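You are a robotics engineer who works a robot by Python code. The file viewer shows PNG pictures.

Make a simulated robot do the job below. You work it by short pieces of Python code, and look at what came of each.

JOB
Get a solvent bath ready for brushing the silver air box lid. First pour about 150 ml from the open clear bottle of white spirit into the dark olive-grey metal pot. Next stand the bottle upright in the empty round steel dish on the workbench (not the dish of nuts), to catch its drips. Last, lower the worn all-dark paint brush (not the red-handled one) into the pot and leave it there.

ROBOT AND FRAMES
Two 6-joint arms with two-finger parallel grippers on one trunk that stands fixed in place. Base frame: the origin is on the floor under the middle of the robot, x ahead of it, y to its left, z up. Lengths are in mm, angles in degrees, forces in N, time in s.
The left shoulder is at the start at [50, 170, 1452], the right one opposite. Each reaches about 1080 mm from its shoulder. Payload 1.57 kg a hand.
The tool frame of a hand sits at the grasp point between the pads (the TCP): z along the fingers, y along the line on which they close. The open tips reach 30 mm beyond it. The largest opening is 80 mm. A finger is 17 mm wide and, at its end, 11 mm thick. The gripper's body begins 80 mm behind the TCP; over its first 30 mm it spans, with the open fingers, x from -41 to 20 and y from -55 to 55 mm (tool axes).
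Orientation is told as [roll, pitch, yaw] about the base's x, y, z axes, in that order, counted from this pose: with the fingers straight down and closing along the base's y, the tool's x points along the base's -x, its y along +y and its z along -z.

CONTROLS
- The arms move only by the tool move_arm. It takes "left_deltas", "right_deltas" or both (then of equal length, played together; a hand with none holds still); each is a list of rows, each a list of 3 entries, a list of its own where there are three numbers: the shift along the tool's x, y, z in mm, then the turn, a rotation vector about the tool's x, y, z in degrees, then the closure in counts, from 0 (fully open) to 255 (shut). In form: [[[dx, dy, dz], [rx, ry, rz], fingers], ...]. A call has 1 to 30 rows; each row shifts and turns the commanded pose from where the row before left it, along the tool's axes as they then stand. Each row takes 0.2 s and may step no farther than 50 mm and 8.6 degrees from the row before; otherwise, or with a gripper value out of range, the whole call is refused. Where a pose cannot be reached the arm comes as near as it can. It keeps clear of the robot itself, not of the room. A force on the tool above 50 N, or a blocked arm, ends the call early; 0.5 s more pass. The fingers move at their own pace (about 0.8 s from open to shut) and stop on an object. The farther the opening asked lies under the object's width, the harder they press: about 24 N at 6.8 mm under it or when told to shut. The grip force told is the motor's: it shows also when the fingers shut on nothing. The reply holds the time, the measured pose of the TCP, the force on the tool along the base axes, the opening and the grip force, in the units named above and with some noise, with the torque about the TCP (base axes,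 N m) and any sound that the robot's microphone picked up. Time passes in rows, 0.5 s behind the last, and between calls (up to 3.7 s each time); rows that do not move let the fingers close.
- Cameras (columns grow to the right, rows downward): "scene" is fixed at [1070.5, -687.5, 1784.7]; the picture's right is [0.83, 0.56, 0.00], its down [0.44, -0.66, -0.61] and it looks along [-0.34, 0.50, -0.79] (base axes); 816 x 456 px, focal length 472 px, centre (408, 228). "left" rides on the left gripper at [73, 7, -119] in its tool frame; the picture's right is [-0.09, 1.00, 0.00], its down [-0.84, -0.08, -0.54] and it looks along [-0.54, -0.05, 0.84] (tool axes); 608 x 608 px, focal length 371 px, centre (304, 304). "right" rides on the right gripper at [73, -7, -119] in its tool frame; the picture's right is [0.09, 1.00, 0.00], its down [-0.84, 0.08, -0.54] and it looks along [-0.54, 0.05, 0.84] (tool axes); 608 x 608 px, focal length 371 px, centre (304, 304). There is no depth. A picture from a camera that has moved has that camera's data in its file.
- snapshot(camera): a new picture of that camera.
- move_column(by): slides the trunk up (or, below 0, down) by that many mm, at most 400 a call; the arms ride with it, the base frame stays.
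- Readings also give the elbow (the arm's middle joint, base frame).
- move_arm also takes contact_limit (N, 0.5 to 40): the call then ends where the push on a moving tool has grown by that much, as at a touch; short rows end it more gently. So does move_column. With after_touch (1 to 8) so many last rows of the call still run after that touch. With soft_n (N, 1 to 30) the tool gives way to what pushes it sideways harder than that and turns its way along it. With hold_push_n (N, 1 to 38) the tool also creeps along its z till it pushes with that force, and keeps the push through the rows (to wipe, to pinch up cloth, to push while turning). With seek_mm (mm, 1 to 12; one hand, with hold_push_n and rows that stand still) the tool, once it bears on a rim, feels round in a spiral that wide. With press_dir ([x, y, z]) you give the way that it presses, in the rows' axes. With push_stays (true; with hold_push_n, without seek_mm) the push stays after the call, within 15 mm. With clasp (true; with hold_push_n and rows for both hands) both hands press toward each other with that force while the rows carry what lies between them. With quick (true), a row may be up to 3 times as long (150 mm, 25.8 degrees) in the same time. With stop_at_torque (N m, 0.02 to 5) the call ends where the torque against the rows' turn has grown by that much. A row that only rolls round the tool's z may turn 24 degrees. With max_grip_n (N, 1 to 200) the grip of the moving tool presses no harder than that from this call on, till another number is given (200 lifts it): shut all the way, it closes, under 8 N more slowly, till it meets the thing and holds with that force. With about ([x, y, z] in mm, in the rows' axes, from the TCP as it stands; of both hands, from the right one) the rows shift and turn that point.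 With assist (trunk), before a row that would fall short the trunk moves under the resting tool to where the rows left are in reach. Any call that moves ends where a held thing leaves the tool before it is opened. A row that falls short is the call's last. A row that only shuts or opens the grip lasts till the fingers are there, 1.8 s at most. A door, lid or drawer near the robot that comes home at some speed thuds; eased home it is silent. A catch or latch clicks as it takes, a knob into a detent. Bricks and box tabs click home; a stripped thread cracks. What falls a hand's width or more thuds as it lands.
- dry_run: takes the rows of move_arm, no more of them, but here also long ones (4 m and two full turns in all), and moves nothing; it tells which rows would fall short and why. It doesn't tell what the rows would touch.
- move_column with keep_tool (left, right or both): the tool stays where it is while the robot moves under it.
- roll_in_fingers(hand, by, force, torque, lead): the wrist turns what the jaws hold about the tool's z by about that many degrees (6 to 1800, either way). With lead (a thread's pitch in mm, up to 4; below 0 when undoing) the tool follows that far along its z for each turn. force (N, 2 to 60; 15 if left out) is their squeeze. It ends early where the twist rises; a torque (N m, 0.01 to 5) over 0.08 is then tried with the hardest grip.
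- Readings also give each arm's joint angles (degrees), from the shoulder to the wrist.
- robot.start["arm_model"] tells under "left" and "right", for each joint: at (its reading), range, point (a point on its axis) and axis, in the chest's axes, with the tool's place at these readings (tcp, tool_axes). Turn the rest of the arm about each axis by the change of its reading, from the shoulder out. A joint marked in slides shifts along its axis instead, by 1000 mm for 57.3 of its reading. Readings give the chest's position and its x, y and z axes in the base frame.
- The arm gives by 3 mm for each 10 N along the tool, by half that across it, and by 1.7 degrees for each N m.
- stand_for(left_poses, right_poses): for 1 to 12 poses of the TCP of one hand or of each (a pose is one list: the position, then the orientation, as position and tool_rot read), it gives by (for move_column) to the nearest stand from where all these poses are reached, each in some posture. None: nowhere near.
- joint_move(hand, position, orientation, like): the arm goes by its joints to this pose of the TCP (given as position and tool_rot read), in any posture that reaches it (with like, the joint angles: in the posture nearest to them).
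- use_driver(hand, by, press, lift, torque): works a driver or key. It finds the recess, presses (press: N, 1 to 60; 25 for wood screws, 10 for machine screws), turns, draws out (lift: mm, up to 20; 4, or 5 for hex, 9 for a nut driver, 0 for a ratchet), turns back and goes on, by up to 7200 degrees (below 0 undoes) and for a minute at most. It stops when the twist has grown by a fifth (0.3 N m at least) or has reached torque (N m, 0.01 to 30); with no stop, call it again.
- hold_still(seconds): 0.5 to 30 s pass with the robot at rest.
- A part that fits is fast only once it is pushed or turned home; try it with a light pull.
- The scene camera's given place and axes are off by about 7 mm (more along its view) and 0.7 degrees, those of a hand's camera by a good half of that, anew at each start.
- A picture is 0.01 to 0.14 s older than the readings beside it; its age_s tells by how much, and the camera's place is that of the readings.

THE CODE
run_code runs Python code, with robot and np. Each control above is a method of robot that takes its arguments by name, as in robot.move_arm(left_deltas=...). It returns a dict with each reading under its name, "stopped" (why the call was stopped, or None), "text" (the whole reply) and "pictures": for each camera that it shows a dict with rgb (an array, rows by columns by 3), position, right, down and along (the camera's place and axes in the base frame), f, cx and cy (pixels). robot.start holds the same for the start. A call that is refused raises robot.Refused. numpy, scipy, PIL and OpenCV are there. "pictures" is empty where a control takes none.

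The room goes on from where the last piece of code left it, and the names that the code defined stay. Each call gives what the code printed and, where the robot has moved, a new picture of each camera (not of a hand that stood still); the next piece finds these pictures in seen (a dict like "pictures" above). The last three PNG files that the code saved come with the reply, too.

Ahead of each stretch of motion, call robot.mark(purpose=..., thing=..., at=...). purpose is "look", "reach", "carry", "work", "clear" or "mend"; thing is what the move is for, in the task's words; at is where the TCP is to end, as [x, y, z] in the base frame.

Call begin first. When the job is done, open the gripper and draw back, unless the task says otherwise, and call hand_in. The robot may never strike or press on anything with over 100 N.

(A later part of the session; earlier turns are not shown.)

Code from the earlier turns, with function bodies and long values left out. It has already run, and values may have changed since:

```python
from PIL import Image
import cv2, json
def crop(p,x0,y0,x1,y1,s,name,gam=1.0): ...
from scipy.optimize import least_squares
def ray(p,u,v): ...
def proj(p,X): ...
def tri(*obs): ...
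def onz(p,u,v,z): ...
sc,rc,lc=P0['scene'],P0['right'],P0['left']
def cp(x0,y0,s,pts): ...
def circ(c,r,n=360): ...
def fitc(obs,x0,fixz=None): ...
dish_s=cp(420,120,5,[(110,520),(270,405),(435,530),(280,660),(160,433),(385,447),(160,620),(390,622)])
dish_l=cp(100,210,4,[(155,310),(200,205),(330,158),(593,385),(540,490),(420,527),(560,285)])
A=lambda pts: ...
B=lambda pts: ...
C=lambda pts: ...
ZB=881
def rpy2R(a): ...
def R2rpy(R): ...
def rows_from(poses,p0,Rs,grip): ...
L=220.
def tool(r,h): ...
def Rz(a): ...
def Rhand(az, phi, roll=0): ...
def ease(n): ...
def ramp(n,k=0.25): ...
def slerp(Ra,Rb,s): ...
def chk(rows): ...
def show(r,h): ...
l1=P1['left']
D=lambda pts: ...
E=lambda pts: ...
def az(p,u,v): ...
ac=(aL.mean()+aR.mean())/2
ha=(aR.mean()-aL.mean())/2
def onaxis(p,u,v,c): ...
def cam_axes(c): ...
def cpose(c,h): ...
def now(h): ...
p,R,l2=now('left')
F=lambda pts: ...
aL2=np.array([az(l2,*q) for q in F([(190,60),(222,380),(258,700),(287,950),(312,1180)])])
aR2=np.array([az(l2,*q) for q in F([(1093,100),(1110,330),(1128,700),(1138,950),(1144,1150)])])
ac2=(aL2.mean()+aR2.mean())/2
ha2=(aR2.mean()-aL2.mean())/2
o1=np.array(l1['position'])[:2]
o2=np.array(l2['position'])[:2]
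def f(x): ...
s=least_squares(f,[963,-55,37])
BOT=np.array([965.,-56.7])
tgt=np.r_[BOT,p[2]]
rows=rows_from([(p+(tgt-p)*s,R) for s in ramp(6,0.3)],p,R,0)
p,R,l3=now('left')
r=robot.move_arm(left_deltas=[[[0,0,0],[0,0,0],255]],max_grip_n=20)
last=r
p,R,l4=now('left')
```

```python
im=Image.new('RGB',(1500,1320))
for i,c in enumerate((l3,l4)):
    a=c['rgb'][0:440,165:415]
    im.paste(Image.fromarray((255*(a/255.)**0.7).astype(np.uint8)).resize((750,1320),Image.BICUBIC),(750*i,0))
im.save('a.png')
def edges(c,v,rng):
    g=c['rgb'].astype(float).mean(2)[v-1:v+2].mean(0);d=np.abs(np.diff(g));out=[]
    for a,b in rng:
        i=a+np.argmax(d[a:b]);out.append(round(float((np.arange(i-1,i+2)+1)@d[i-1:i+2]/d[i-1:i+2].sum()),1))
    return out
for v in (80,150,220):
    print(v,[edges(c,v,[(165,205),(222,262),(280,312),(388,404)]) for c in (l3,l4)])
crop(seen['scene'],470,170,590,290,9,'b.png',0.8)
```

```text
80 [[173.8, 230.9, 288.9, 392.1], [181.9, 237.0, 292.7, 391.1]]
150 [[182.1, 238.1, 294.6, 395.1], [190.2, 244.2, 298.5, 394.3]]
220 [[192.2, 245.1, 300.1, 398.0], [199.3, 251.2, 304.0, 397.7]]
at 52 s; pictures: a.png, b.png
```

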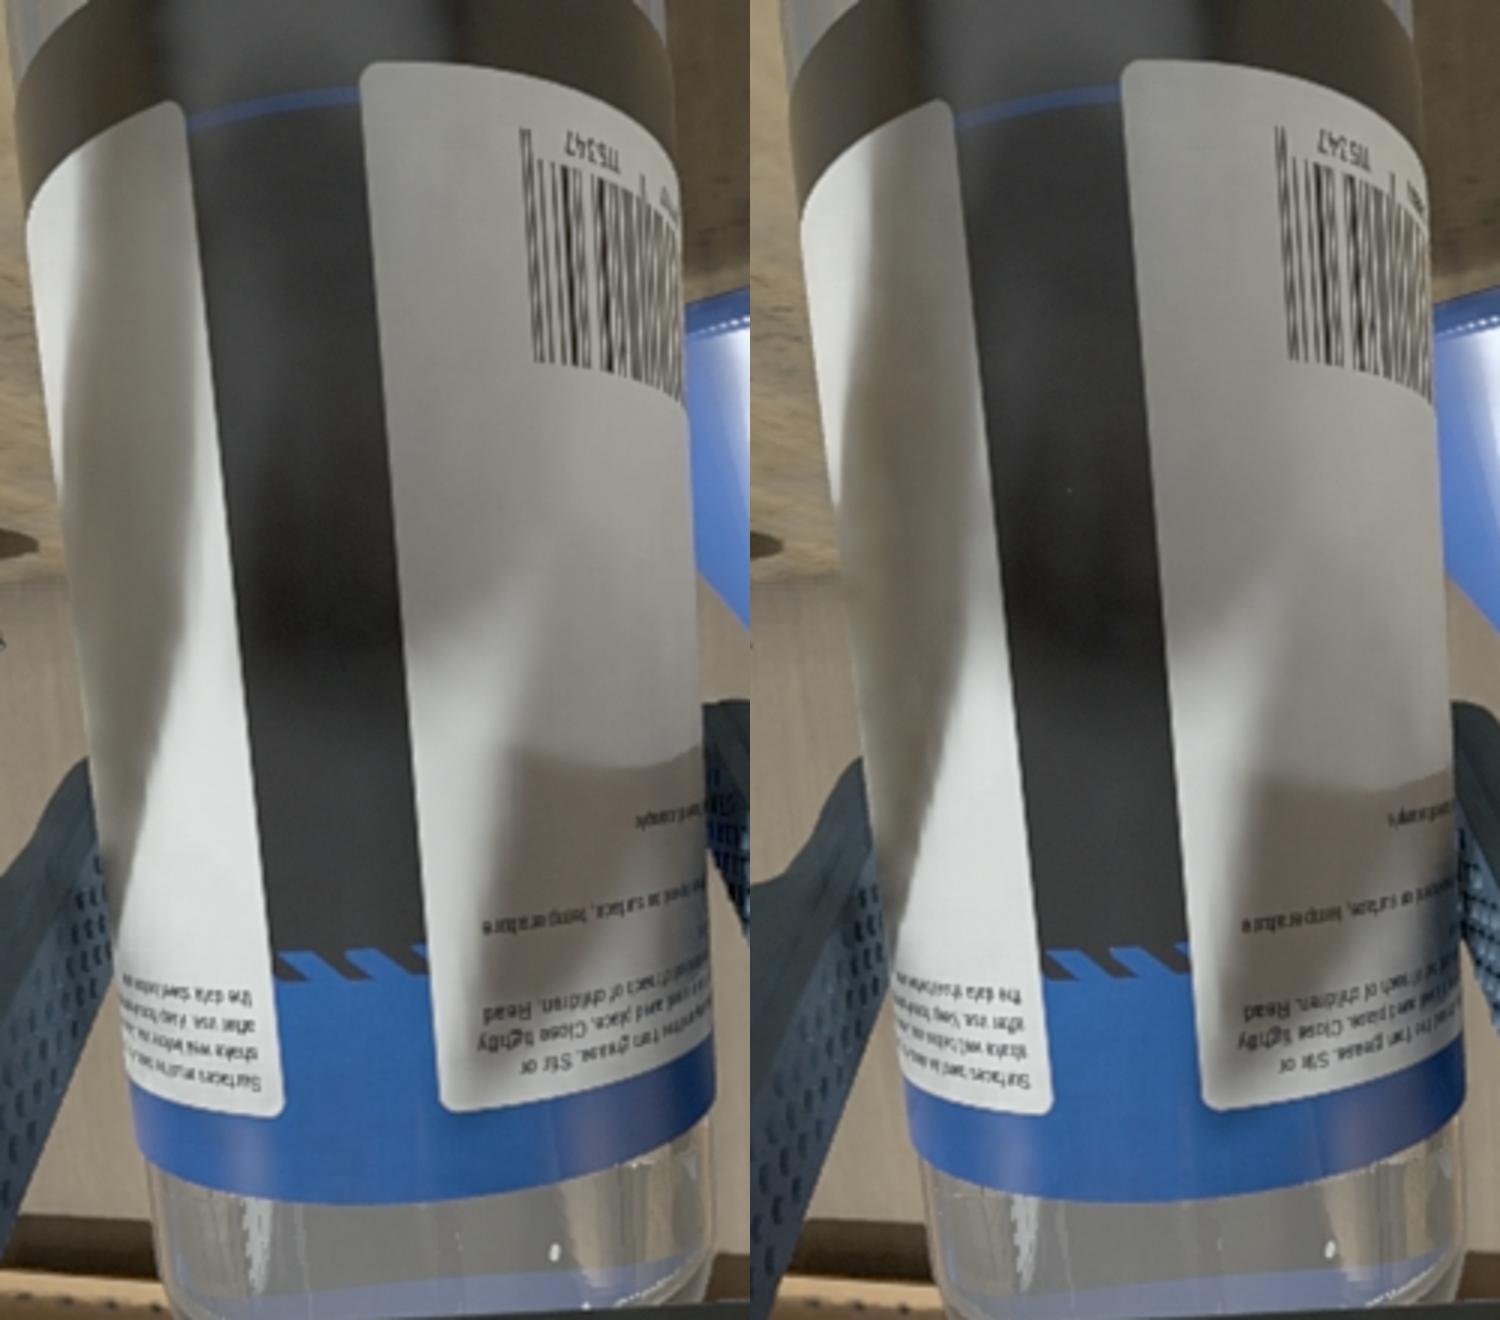

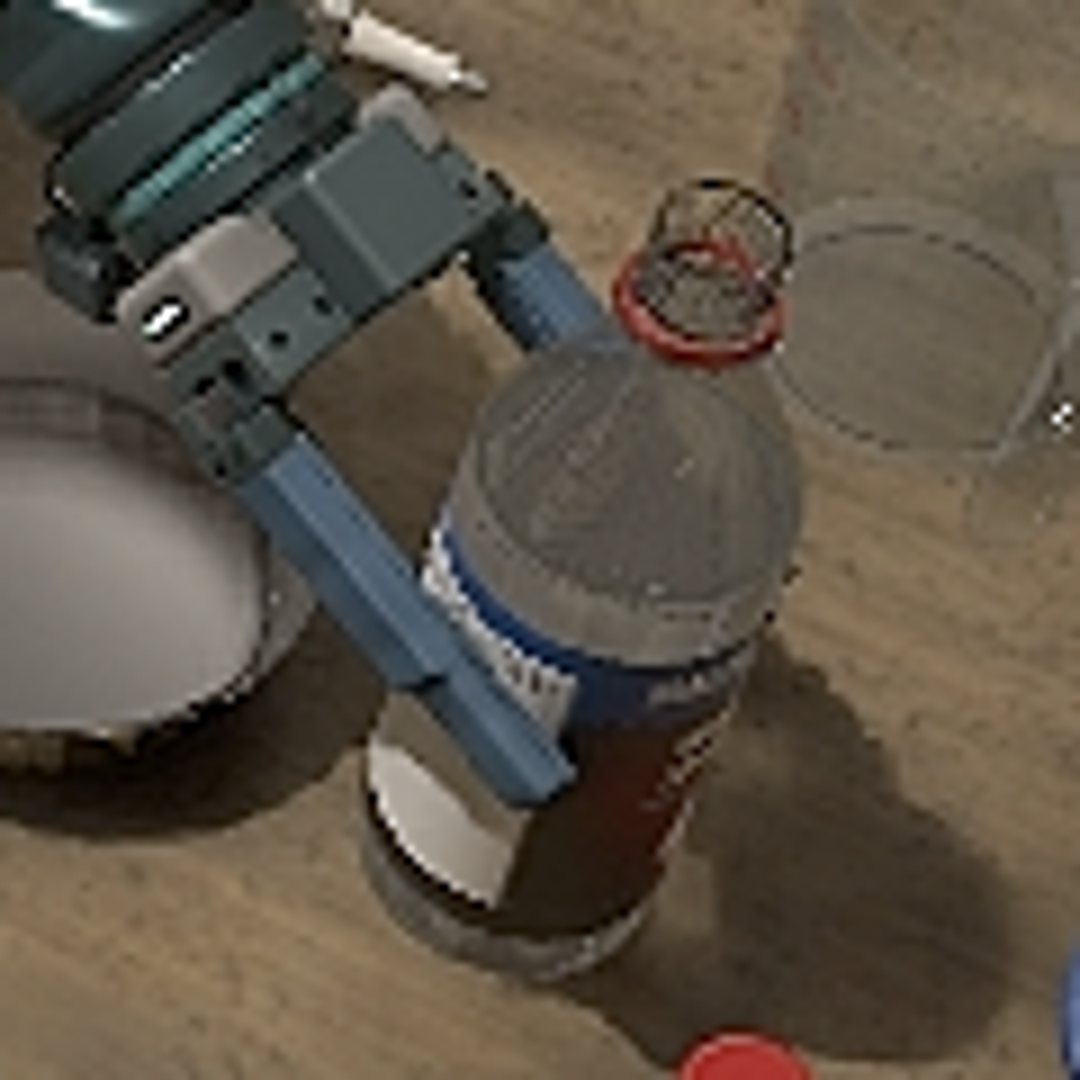

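```python
pg,Rg_=np.array(last['left_position']),rpy2R(last['left_tool_rot'])
z_chest_grasp=last['chest position'][2]
a_tool=Rg_.T@np.array([0,0,1.])     # bottle axis in the tool frame
robot.mark(purpose='carry',thing='bottle of white spirit, to the olive-grey pot',at=[946,-223,1071])
r=robot.move_column(by=80);show(r,'left')
r=robot.hold_still(seconds=10);show(r,'left');last=r;W_up0=r['left_mean force']
# volume model, heights from the bottle's base
hz=np.array([1,4,8,157,166,171,181,187,192,199,205,236.]);hr=np.array([30,34,37,37,33.3,31,26.3,22.5,20.3,16.3,12.8,12.3])
zz=np.arange(1.25,236,0.5);rr=np.interp(zz,hz,hr)
def seg(r,d):  # area of the disc on the low side of a chord at signed distance d from the centre
    d=np.clip(d/r,-1,1);return r*r*(np.pi-np.arccos(d)+d*np.sqrt(1-d*d))
def Vkeep(t,head=0):
    t=np.radians(t);zl=236*np.cos(t)-12.3*np.sin(t)+head
    return seg(rr,(zl-zz*np.cos(t))/np.sin(t)).sum()*0.5/1000
V0=(np.pi*rr[zz<155.5]**2).sum()*0.5/1000;print('V0',V0,'full',(np.pi*rr**2).sum()*0.5/1000)
for t in range(60,88,2):print(t,round(Vkeep(t)),round(V0-Vkeep(t)),round(V0-Vkeep(t,2)))
```

```text
t 53.4 stop None pos [966.6, -56.7, 1070.8] rot [0.1, -65.3, -14.0] F [-0.4, -0.4, -5.1] None T [0.01, 0.0, 0.0] gap 71.7 17.4 J [-13.9, 0.0, 9.5, 10.0, 0.3, -24.6, -0.2] chest 1164.1 []
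t 63.4 stop None pos [966.3, -56.7, 1071.0] rot [0.1, -65.3, -14.0] F [0.5, -0.3, -5.4] [0.02, 0.01, -5.32] T [0.0, -0.02, -0.01] gap 71.7 17.7 J [-13.9, 0.0, 9.5, 10.0, 0.2, -24.6, -0.2] chest 1164.1 []
V0 659.8831865768963 full 788.576905282289
60 772 -112 -117
62 766 -106 -112
64 758 -98 -106
66 749 -89 -97
68 737 -77 -87
70 722 -62 -74
72 703 -43 -57
74 679 -19 -35
76 648 12 -7
78 605 55 32
80 549 111 84
82 486 173 146
84 420 240 212
86 352 308 279
at 63 s; pictures: scene, right, left
```

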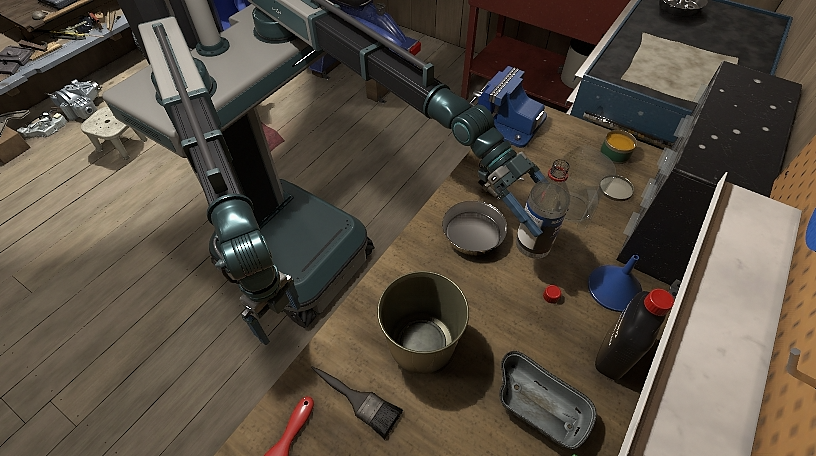

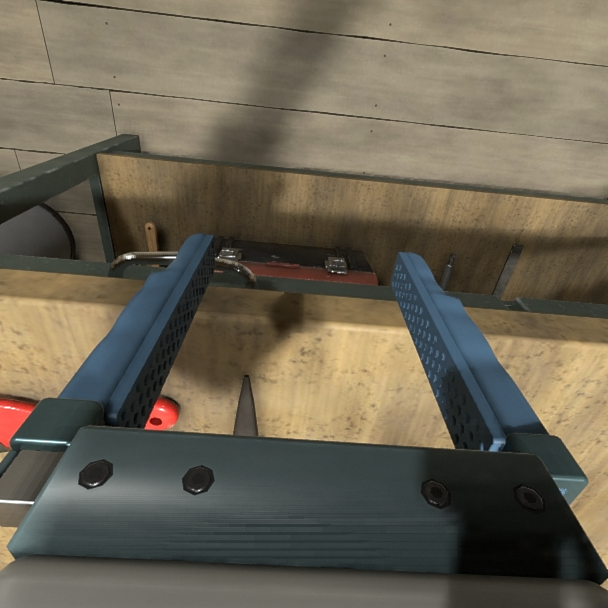

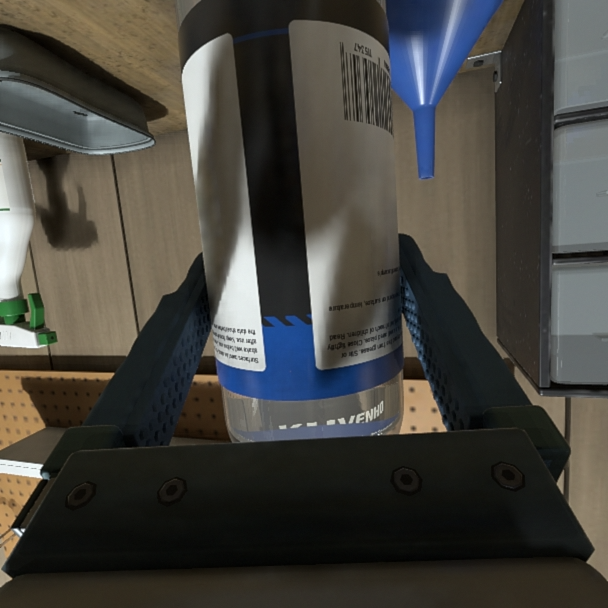

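```python
from scipy.optimize import brentq
POT=np.array([870.,-341.]);ZR=1024.;RR=81.
p0,Rb=np.array(last['left_position']),rpy2R(last['left_tool_rot'])
def Rroll(rho):return Rb@Rz(rho)
def tilt(R):return np.degrees(np.arccos((R@a_tool)[2]))
def rho_for(t):return brentq(lambda x:tilt(Rroll(x))-t,1,140)
HG=110.  # grasp height above the base
def lip(p,R):
    a=R@a_tool;d=np.array([0,0,-1.]);d=d-(d@a)*a;d/=np.linalg.norm(d);return p+(236-HG)*a+13*d
def bottle_pts(p,R):
    a=R@a_tool;e1=np.cross(a,[1,0,0]);e1/=np.linalg.norm(e1);e2=np.cross(a,e1);t=np.linspace(0,2*np.pi,36)
    out=[]
    for h in np.arange(0,237,4.):
        r=np.interp(h,hz,hr)+1+(4 if 208<h<220 else 0)
        out.append(p+(h-HG)*a+r*(np.outer(np.cos(t),e1)+np.outer(np.sin(t),e2)))
    return np.vstack(out)
def box(x,y,z,n=7):return np.array(np.meshgrid(np.linspace(*x,n),np.linspace(*y,n),np.linspace(*z,n))).reshape(3,-1).T
def hand_pts(p,R,gap):
    g=gap/2
    P=np.vstack([box((-8.5,8.5),(g,g+12),(-20,30)),box((-8.5,8.5),(-g-12,-g),(-20,30)),box((-9,9),(g,g+17),(-80,-20)),box((-9,9),(-g-17,-g),(-80,-20)),box((-41,20),(-55,55),(-110,-80)),box((-45,45),(-55,55),(-260,-110)),box((45,100),(-30,30),(-150,-100))])
    return p+P@R.T
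def potdist(P):
    rad=np.hypot(P[:,0]-POT[0],P[:,1]-POT[1]);z=np.clip(P[:,2],ZB,ZR);rw=66+(z-ZB)/(ZR-ZB)*(RR-66)
    return np.hypot(rad-rw,P[:,2]-z).min()
R80=Rroll(rho_for(80));a=R80@a_tool;dirp=a[:2]/np.linalg.norm(a[:2])
PP=np.r_[POT-16*dirp-(lip(np.zeros(3),R80))[:2],p0[2]];print(PP,dirp)
for t in (50,60,68,75,80,83,86):
    R=Rroll(rho_for(t));print(t,round(rho_for(t),1),lip(PP,R),round(np.linalg.norm(lip(PP,R)[:2]-POT)),round(potdist(bottle_pts(PP,R))),round(potdist(hand_pts(PP,R,72))))
n=24;sT=np.r_[ramp(17,0.35),np.ones(7)];sR=np.r_[np.zeros(4),ramp(20,0.3)]
poses=[(p0+(PP-p0)*s,Rroll(rho_for(66)*q)) for s,q in zip(sT,sR)]
for q,Q in poses[::2]:print(q,round(tilt(Q)),round(potdist(bottle_pts(q,Q))),round(potdist(hand_pts(q,Q,72))))
rows=rows_from(poses,p0,Rb,255);print(chk(rows))
print(robot.dry_run(left_deltas=rows+[[[0,0,0],[0,0,25],255]])['text'])
```

```text
[ 955.07 -226.88 1071.  ] [-0.6 -0.8]
50 55.5 [ 908.43 -320.81 1142.03] 43 38 25
60 66.9 [ 898.3  -327.6  1122.74] 31 34 27
68 76.1 [ 890.45 -329.99 1106.15] 23 29 32
75 84.2 [ 883.93 -329.74 1091.05] 18 23 37
80 90.2 [ 879.56 -328.17 1080.08] 16 20 35
83 93.8 [ 877.08 -326.66 1073.45] 16 18 36
86 97.4 [ 874.72 -324.71 1066.82] 17 17 36
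[ 966.21  -57.99 1071.  ] 0 180 171
[ 965.53  -68.35 1071.  ] 0 170 161
[ 964.17  -89.05 1071.  ] 0 150 141
[ 962.21 -118.69 1071.  ] 4 124 114
[ 960.18 -149.49 1071.  ] 10 99 86
[ 958.15 -180.29 1071.  ] 19 74 59
[ 956.44 -206.17 1071.  ] 29 54 39
[ 955.41 -221.7  1071.  ] 38 43 29
[ 955.07 -226.88 1071.  ] 47 38 26
[ 955.07 -226.88 1071.  ] 56 35 26
[ 955.07 -226.88 1071.  ] 63 32 28
[ 955.07 -226.88 1071.  ] 66 30 30
(24, np.float64(15.4), np.float64(5.27))
every row is in reach
at 63 s; pictures: scene
```

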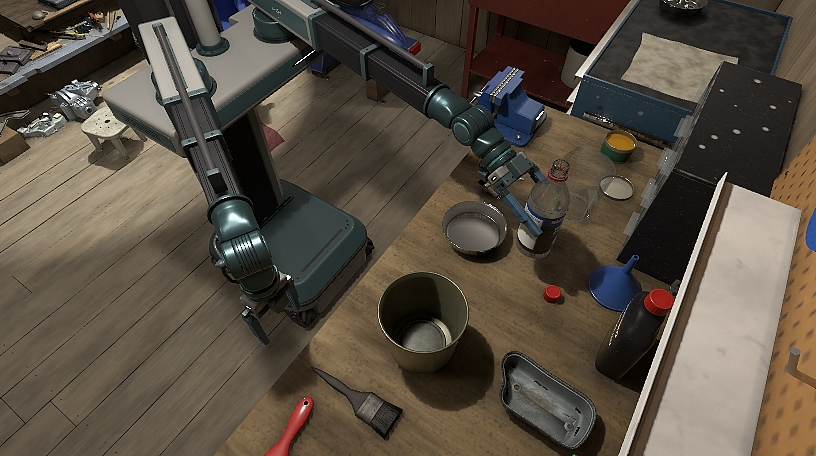

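```python
robot.mark(purpose='carry',thing='bottle of white spirit, to the olive-grey pot',at=PP.round().tolist())
r=robot.move_arm(left_deltas=rows);show(r,'left');rho_cmd=rho_for(66)
r=robot.hold_still(seconds=10);show(r,'left');last=r;W_t0=r['left_mean force']
p,R=tool(r,'left');print('tilt',tilt(R),'lip',lip(p,R))
def overlay(c,pts,x0,y0,x1,y1,s,name,gam=0.8,col=(0,255,0)):
    a=(255*(c['rgb'][y0:y1,x0:x1]/255.)**gam).astype(np.uint8);a=np.array(Image.fromarray(a).resize((int((x1-x0)*s),int((y1-y0)*s)),Image.BICUBIC))
    for u_,v_ in proj(c,np.asarray(pts)).reshape(-1,2):cv2.circle(a,(int((u_-x0)*s),int((v_-y0)*s)),2,col,-1)
    Image.fromarray(a).save(name)
c=robot.snapshot(camera='scene')['pictures']['scene']
overlay(c,np.vstack([circ([*POT,ZR],RR,24),[lip(p,R)],[p+126*R@a_tool]]),360,190,600,390,6,'a.png')
```

```text
t 68.4 stop None pos [954.3, -227.5, 1071.2] rot [64.5, -15.1, -97.0] F [0.2, 0.0, -5.2] None T [-0.06, 0.09, -0.01] gap 72.5 18.6 J [-26.2, 0.0, 10.9, 11.4, -24.5, -27.0, -46.2] chest 1163.8 []
t 78.4 stop None pos [954.4, -227.3, 1071.3] rot [64.5, -15.1, -97.0] F [0.4, -0.3, -4.9] [-0.01, -0.03, -5.36] T [-0.12, 0.08, 0.0] gap 72.5 18.1 J [-26.2, 0.0, 10.9, 11.4, -24.6, -27.0, -46.2] chest 1163.8 []
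tilt 65.6632515502094 lip [ 891.6  -329.75 1111.38]
at 78 s; pictures: scene, left, a.png
```

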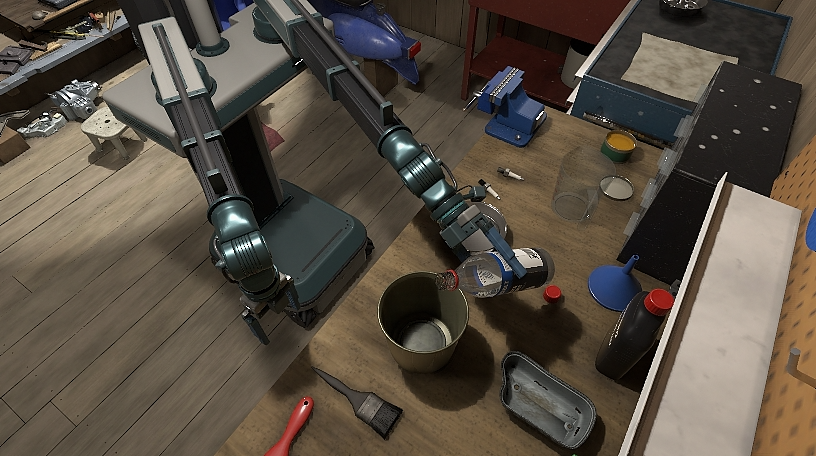

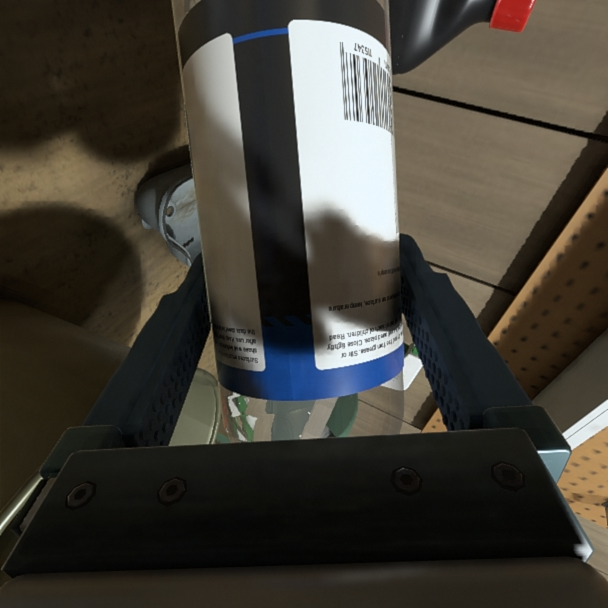

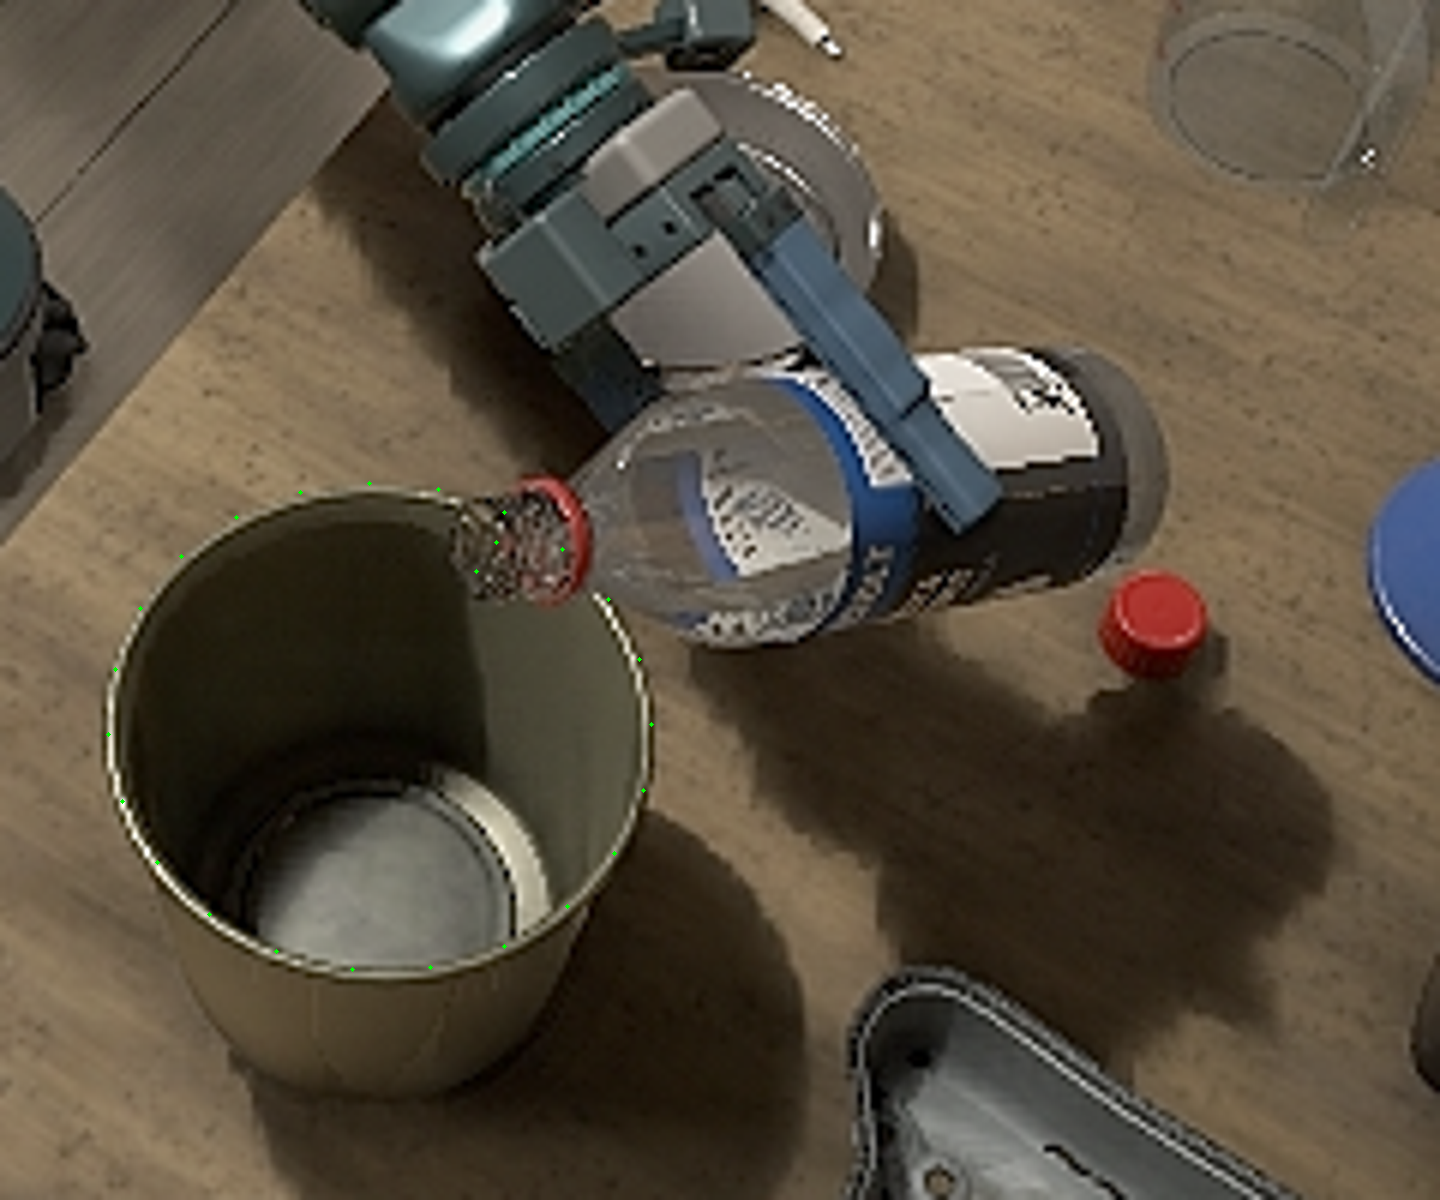

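```python
W0=5.34;NPML=0.78*9.81/1000
def roll_to(t,n,k=0.3,prof=None):
    global rho_cmd
    d=rho_for(t)-rho_cmd;s=np.diff(np.r_[0,ramp(n,k) if prof is None else prof])
    r=robot.move_arm(left_deltas=[[[0,0,0],[0,0,float(d*q)],255] for q in s]);rho_cmd+=d;return r
def weigh(sec):
    r=robot.hold_still(seconds=sec);w=-r['left_mean force'][2];t=tilt(tool(r,'left')[1])
    print('t',r['time'],'tilt %.2f'%t,'W',r['left_mean force'],'poured %.0f'%((W0-w)/NPML),'model %.0f'%(V0-Vkeep(t)),r['stopped'],r['left_finger_gap']);return r,(W0-w)/NPML
robot.mark(purpose='work',thing='pour about 150 ml of white spirit into the pot',at=PP.round().tolist())
tt=np.arange(1,13)/12
r=roll_to(79.8,12,prof=1-(1-tt)**1.8);show(r,'left')
c1=robot.snapshot(camera='scene')['pictures']['scene']
weigh(2);weigh(3);last,_=weigh(5)
c2=robot.snapshot(camera='scene')['pictures']['scene']
crop(c1,370,230,530,380,7,'a.png',0.7);crop(c2,370,230,530,380,7,'b.png',0.7)
```

```text
t 81.2 stop None pos [954.1, -226.3, 1071.2] rot [65.4, -0.2, -103.8] F [-0.4, 0.1, -5.9] None T [-0.07, 0.05, 0.01] gap 72.5 18.0 J [-26.2, 0.0, 10.9, 11.4, -25.0, -27.2, -62.0] chest 1163.8 []
t 83.4 tilt 79.68 W [-0.07, 0.07, -4.96] poured 50 model 101 None 72.5
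t 86.4 tilt 79.68 W [0.05, -0.1, -4.77] poured 74 model 101 None 72.5
t 91.5 tilt 79.68 W [0.01, 0.07, -4.77] poured 74 model 101 None 72.5
at 92 s; pictures: scene, left, a.png, b.png
```

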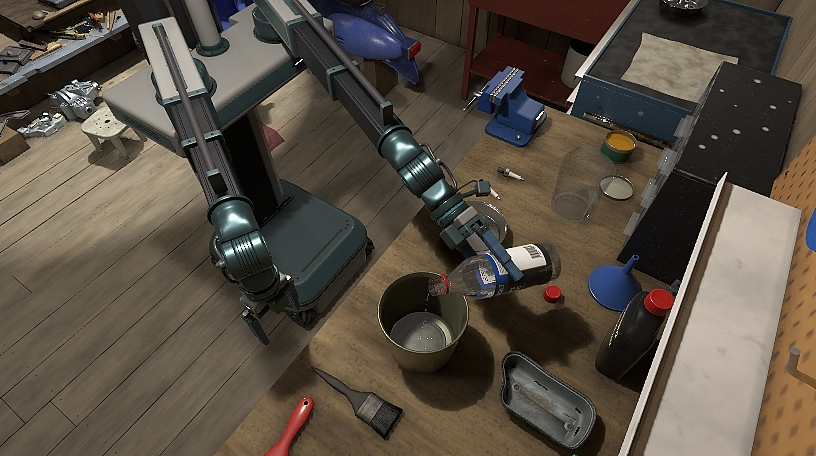

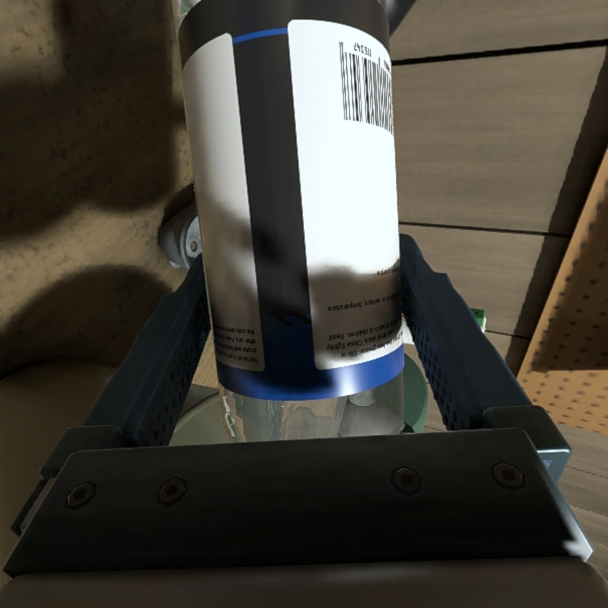

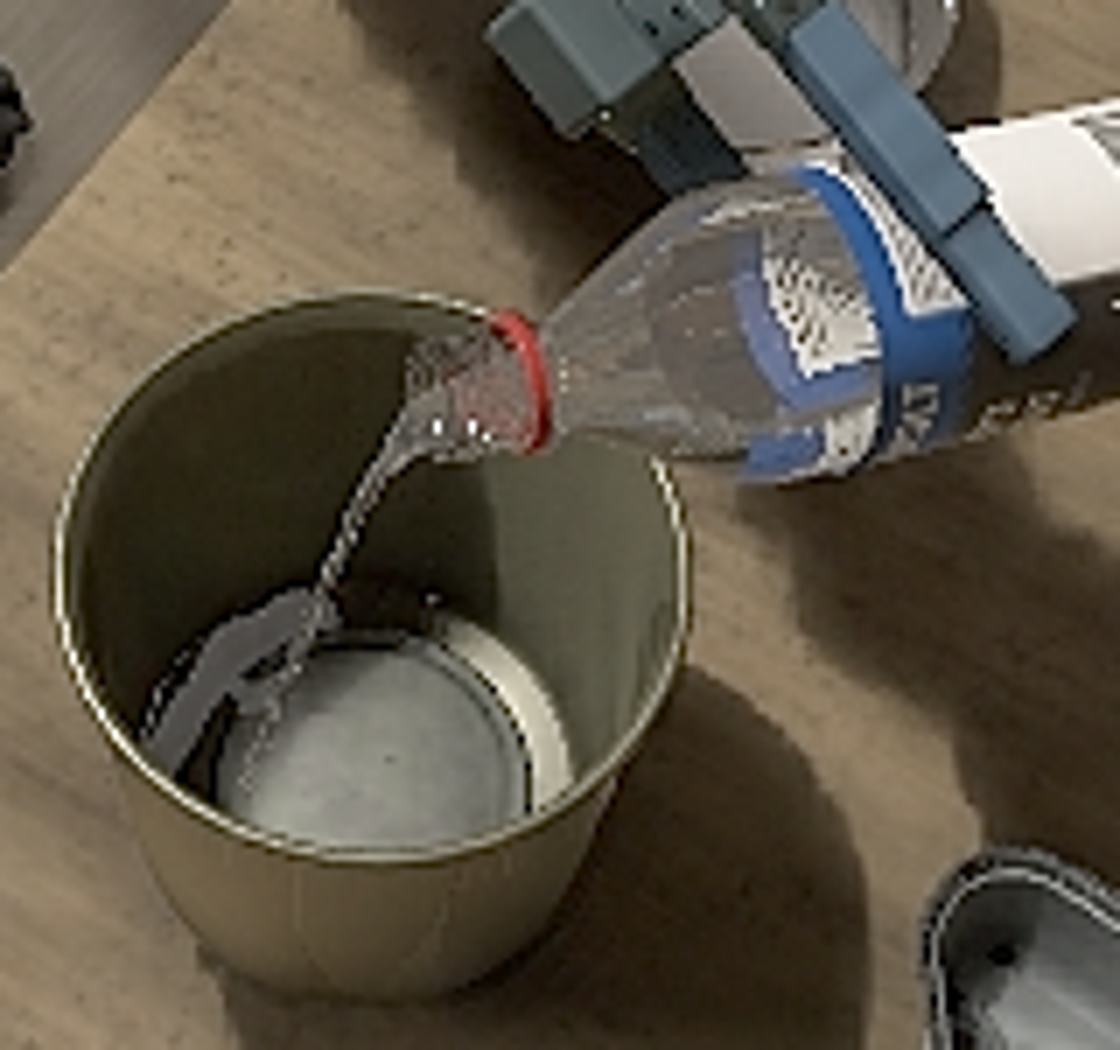

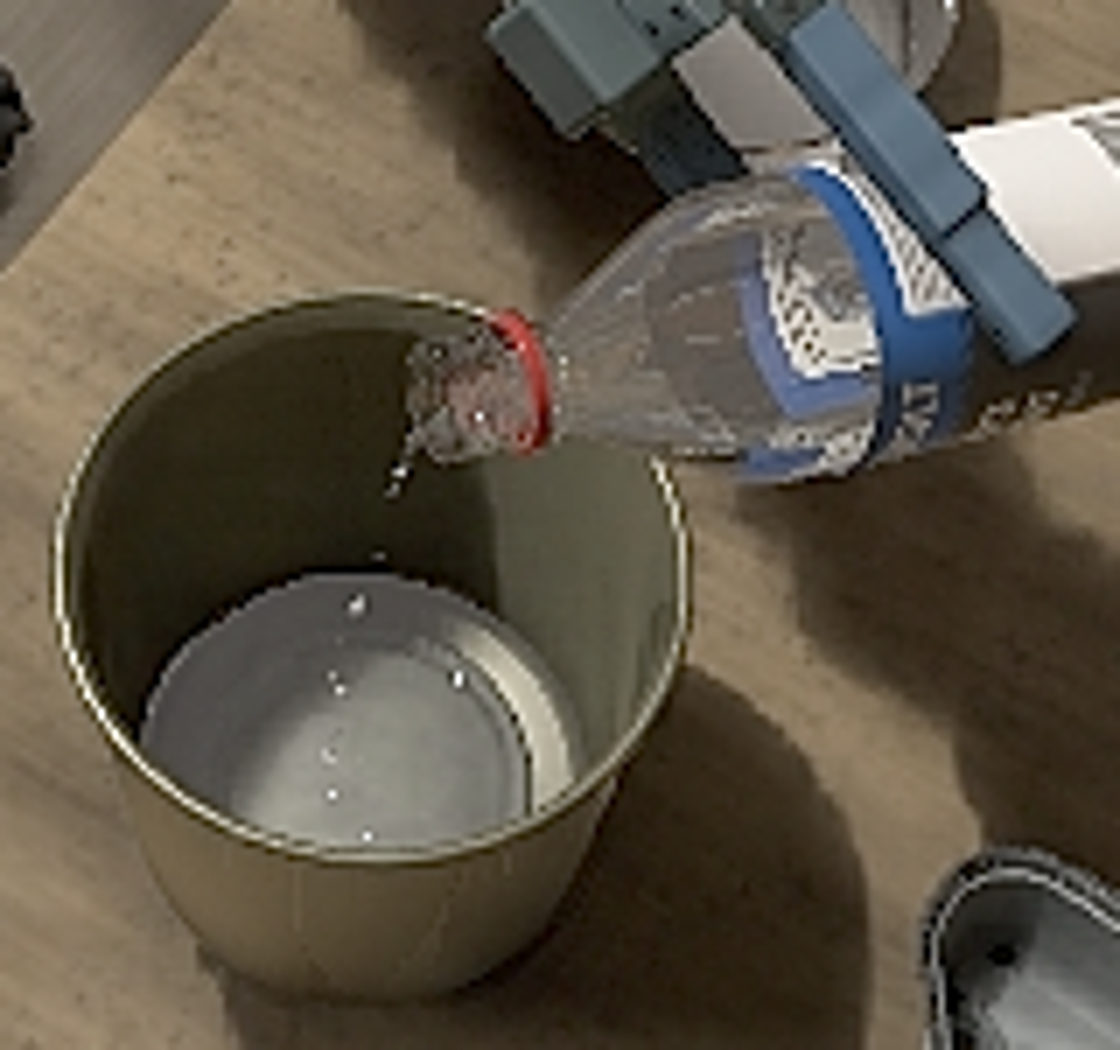

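```python
r,v1=weigh(10)
v1=0.7*v1+0.3*80
dt=float(np.clip((146-v1)/31.,1.2,2.3));print(v1,dt)
r=roll_to(79.8+dt,4,0.4);show(r,'left')
weigh(4);weigh(6);last,v2=weigh(10)
c2=robot.snapshot(camera='scene')['pictures']['scene'];crop(c2,370,230,530,380,7,'b.png',0.7)
```

```text
t 104.4 tilt 79.68 W [-0.01, 0.03, -4.7] poured 84 model 101 None 72.4
82.54831542904934 2.0468285345467954
t 105.4 stop None pos [954.9, -227.3, 1071.4] rot [65.3, 2.3, -105.0] F [0.0, -0.4, -4.4] None T [-0.07, 0.11, 0.04] gap 72.4 18.1 J [-26.2, 0.0, 10.9, 11.4, -25.1, -27.3, -64.8] chest 1163.8 []
t 109.5 tilt 81.95 W [-0.1, 0.0, -4.45] poured 116 model 172 None 72.4
t 115.5 tilt 81.95 W [-0.01, 0.03, -4.28] poured 139 model 172 None 72.4
t 125.6 tilt 81.95 W [-0.04, 0.07, -4.11] poured 161 model 172 None 72.4
at 126 s; pictures: scene, b.png
```

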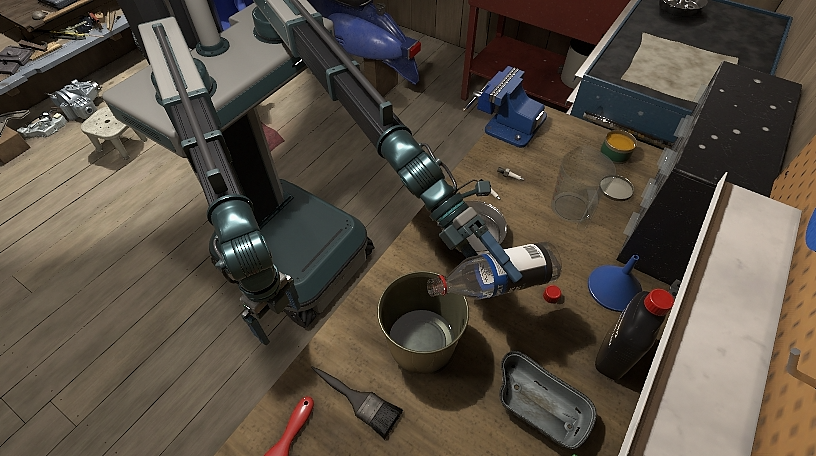

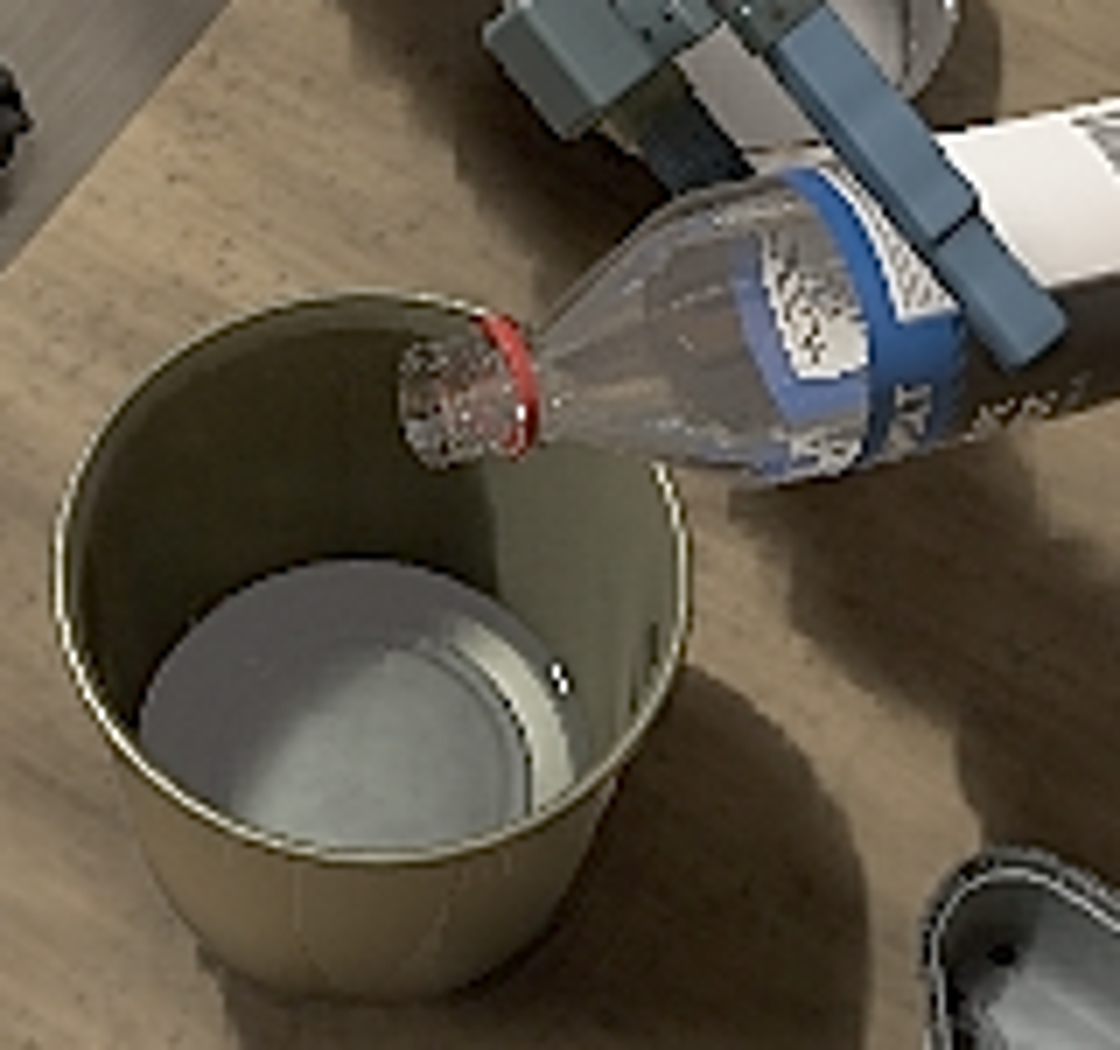

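```python
dish_l1=cp(0,0,2.5,[(0,318),(200,360),(400,374),(600,368),(800,330),(950,268),(1050,185),(1110,90),(1132,0)])
print(fitc([(lc,dish_l),(l1,dish_l1)],[830,-40,920,70]))
x,res=fitc([(sc,dish_s),(lc,dish_l),(l1,dish_l1)],[830,-40,920,70]);print(x,res)
DISH=x[:2].copy()
pL,RL=tool(last,'left');pR,RRt=tool(last,'right')
RLc=Rroll(rho_cmd)
n=30
sR=np.r_[ramp(22,0.3),np.ones(8)];sT=np.r_[np.zeros(9),ramp(21,0.35)]
PD=np.r_[DISH,PP[2]]
posesL=[(PP+(PD-PP)*s,Rroll(rho_cmd*(1-q))) for s,q in zip(sT,sR)]
for q,Q in posesL[::2]:print(q,round(tilt(Q)),round(potdist(bottle_pts(q,Q))),round(potdist(hand_pts(q,Q,72))),round(bottle_pts(q,Q)[:,2].min()))
rowsL=rows_from(posesL,PP,RLc,255);print(chk(rowsL))
wR=pR-L*RRt[:,2];Rpre=rpy2R([0,-44,0]);w1=np.array([777-250*np.sin(np.radians(44))+8.5*np.cos(np.radians(44))-4,-506.6,wR[2]])
sB=np.r_[np.zeros(14),ramp(16,0.35)]
posesR=[(wR+(w1-wR)*s+L*slerp(RRt,Rpre,s)[:,2],slerp(RRt,Rpre,s)) for s in sB]
rowsR=rows_from(posesR,pR,RRt,(sB*115).round());print(chk(rowsR),posesR[-1][0],w1,round(potdist(hand_pts(*posesR[-1],44))))
print(robot.dry_run(left_deltas=rowsL,right_deltas=rowsR)['text'])
```

```text
(array([822.65, -45.13, 924.61,  72.95]), array([-2.5,  0.4,  2.1,  2.8,  2.7, -1.2,  0.9,  0.2,  1.3, -0.8,  0. ,  1. ,  0.8, -1.4, -2.8, -3.5]))
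[824.77 -47.45 923.28  74.47] [ 0.9 -1.8 -0.2  1.6 -0.7 -1.2  3.1 -1.6 -4.9 -0.6  2.3  3.   1.5 -3.7  1.7 -0.1  1.1 -0.7  0.6  2.   2.  -0.2 -1.7 -2.5]
[ 955.07 -226.88 1071.  ] 81 19 35 1018
[ 955.07 -226.88 1071.  ] 78 21 35 1013
[ 955.07 -226.88 1071.  ] 72 26 35 1004
[ 955.07 -226.88 1071.  ] 63 32 28 991
[ 955.07 -226.88 1071.  ] 52 37 25 979
[ 952.48 -223.3  1071.  ] 42 40 27 968
[ 944.69 -212.59 1071.  ] 31 44 32 961
[ 931.72 -194.72 1071.  ] 20 51 42 957
[ 913.76 -169.99 1071.  ] 10 64 55 957
[ 894.69 -143.73 1071.  ] 4 83 73 959
[ 875.62 -117.47 1071.  ] 0 105 95 961
[ 856.55  -91.21 1071.  ] 0 131 120 961
[ 840.98  -69.78 1071.  ] 0 154 141 961
[ 830.61  -55.49 1071.  ] 0 169 156 961
[ 825.42  -48.35 1071.  ] 0 177 164 961
(30, np.float64(16.2), np.float64(5.99))
(30, np.float64(15.0), np.float64(4.24)) [ 758.27 -506.6  1004.94] [ 605.45 -506.6  1163.2 ] 79
every row is in reach
at 126 s; pictures: scene
```

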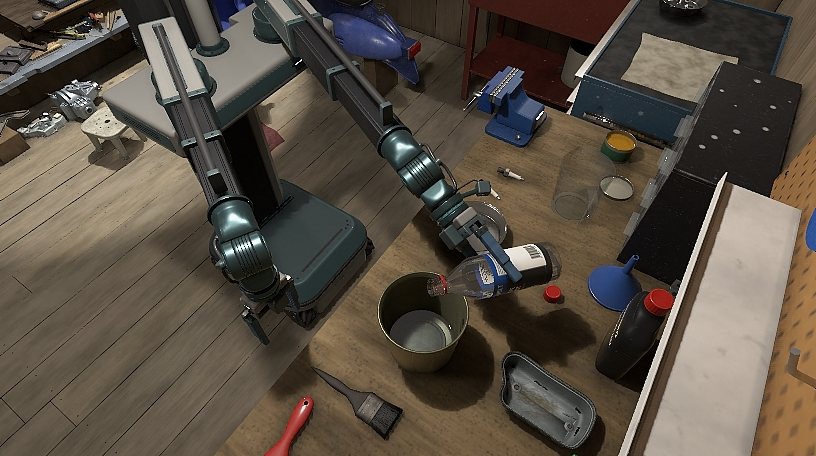

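```python
r,v3=weigh(15)
if 135<(v3*0.6+v2*0.4)<180:
    robot.mark(purpose='carry',thing='bottle of white spirit, to the empty round steel dish',at=[825,-47,993])
    r=robot.move_arm(left_deltas=rowsL,right_deltas=rowsR);show(r,'left');show(r,'right')
    r=robot.hold_still(seconds=5);show(r,'left');last=r
    print('poured',(W0+r['left_mean force'][2])/NPML,'tilt',tilt(tool(r,'left')[1]))
```

```text
t 140.6 tilt 81.95 W [0.01, 0.0, -4.13] poured 158 model 172 None 71.8
t 147.5 stop None pos [823.3, -47.1, 1072.4] rot [0.0, -65.3, -14.1] F [-0.2, 0.0, -3.7] None T [0.0, 0.04, -0.02] gap 71.7 17.8 J [-16.2, 0.0, 5.6, 6.0, -4.5, -24.7, 4.9] chest 1163.8 []
t 147.5 stop None pos [757.1, -505.9, 1004.7] rot [-0.2, -44.1, 0.2] F [0.0, 0.0, -0.4] None T [0.01, -0.01, -0.02] gap 45.1 0.1 J [31.3, 0.0, 6.2, 7.9, 26.7, -53.4, -40.3] chest 1163.8 []
t 152.5 stop None pos [823.3, -47.1, 1072.4] rot [0.0, -65.3, -14.1] F [0.0, 0.4, -4.6] [-0.13, -0.04, -4.17] T [-0.02, 0.03, 0.0] gap 71.7 18.0 J [-16.2, 0.0, 5.6, 6.0, -4.5, -24.7, 4.9] chest 1163.8 []
poured 152.9051987767584 tilt 0.13042624836201494
at 153 s; pictures: scene, right, left
```

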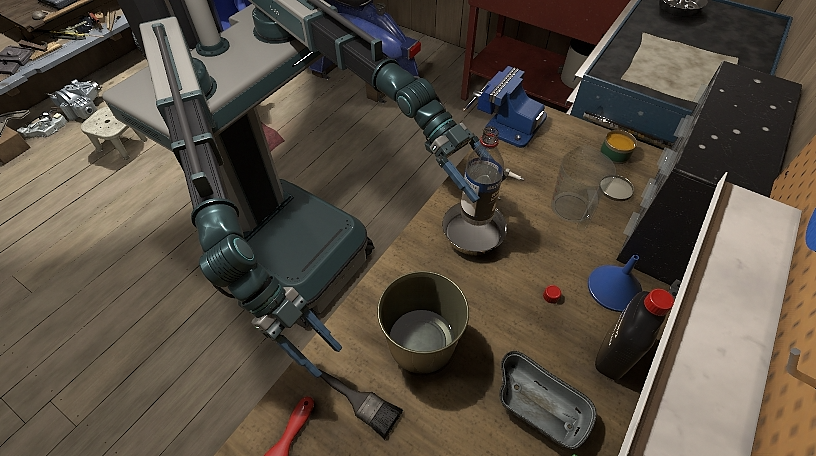

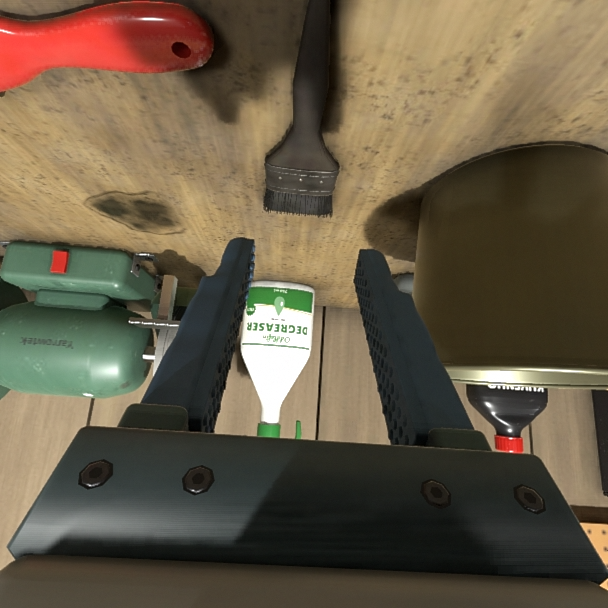

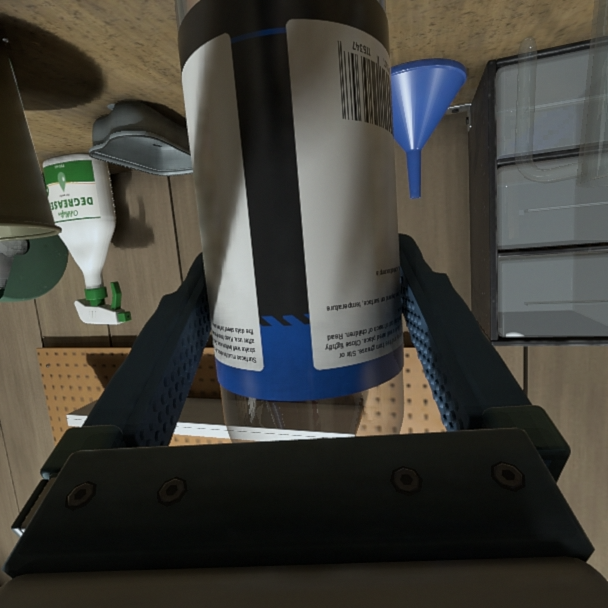

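```python
P2=dict(seen);r2=P2['right'];r1b=None
crop(r2,150,0,400,250,5,'a.png',0.7)
# bench height by plane-sweep match between the start and present right views
def ortho(c,x0,x1,y0,y1,z,res=1.0):
    xs=np.arange(x0,x1,res);ys=np.arange(y0,y1,res);X,Y=np.meshgrid(xs,ys,indexing='ij')
    uv=proj(c,np.stack([X,Y,np.full_like(X,z)],-1)).astype(np.float32)-0.5
    return cv2.remap(c['rgb'],uv[...,0],uv[...,1],cv2.INTER_LINEAR)
def hp(a):
    g=a.astype(np.float32).mean(2);g=cv2.GaussianBlur(g,(0,0),1.2)-cv2.GaussianBlur(g,(0,0),6);return g
for name,reg in (('A',(760,850,-470,-425)),('B',(900,1010,-640,-560))):
    out=[]
    for z in np.arange(872,892,2.):
        a=hp(ortho(rc,*reg,z));b=hp(ortho(r2,reg[0]-8,reg[1]+8,reg[2]-8,reg[3]+8,z))
        m=cv2.matchTemplate(b,a,cv2.TM_CCOEFF_NORMED);i,j=np.unravel_index(m.argmax(),m.shape);out.append((z,int(i-8),int(j-8),round(float(m.max()),2)))
    print(name,out)
im=Image.new('RGB',(1500,1250))
for i,c in enumerate((rc,r2,sc)):
    a=ortho(c,700,950,-560,-460,888,0.2);im.paste(Image.fromarray((255*(a/255.)**0.7).astype(np.uint8)),(500*i,0))
im.save('b.png')
print(cpose(r2,'right')[0])
```

```text
A [(np.float64(872.0), 5, 2, 0.88), (np.float64(874.0), 4, 1, 0.91), (np.float64(876.0), 3, 1, 0.92), (np.float64(878.0), 2, 0, 0.95), (np.float64(880.0), 1, -1, 0.93), (np.float64(882.0), 0, -1, 0.94), (np.float64(884.0), -1, -2, 0.92), (np.float64(886.0), -3, -2, 0.9), (np.float64(888.0), -4, -3, 0.91), (np.float64(890.0), -5, -4, 0.86)]
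B [(np.float64(872.0), 8, -3, 0.53), (np.float64(874.0), 8, -2, 0.69), (np.float64(876.0), 7, -2, 0.73), (np.float64(878.0), 4, -1, 0.72), (np.float64(880.0), 1, 0, 0.67), (np.float64(882.0), -1, 0, 0.64), (np.float64(884.0), -3, 1, 0.61), (np.float64(886.0), -6, 1, 0.59), (np.float64(888.0), -8, 2, 0.58), (np.float64(890.0), -8, 2, 0.39)]
[ 756.72 -504.98 1005.7 ]
at 153 s; pictures: a.png, b.png
```

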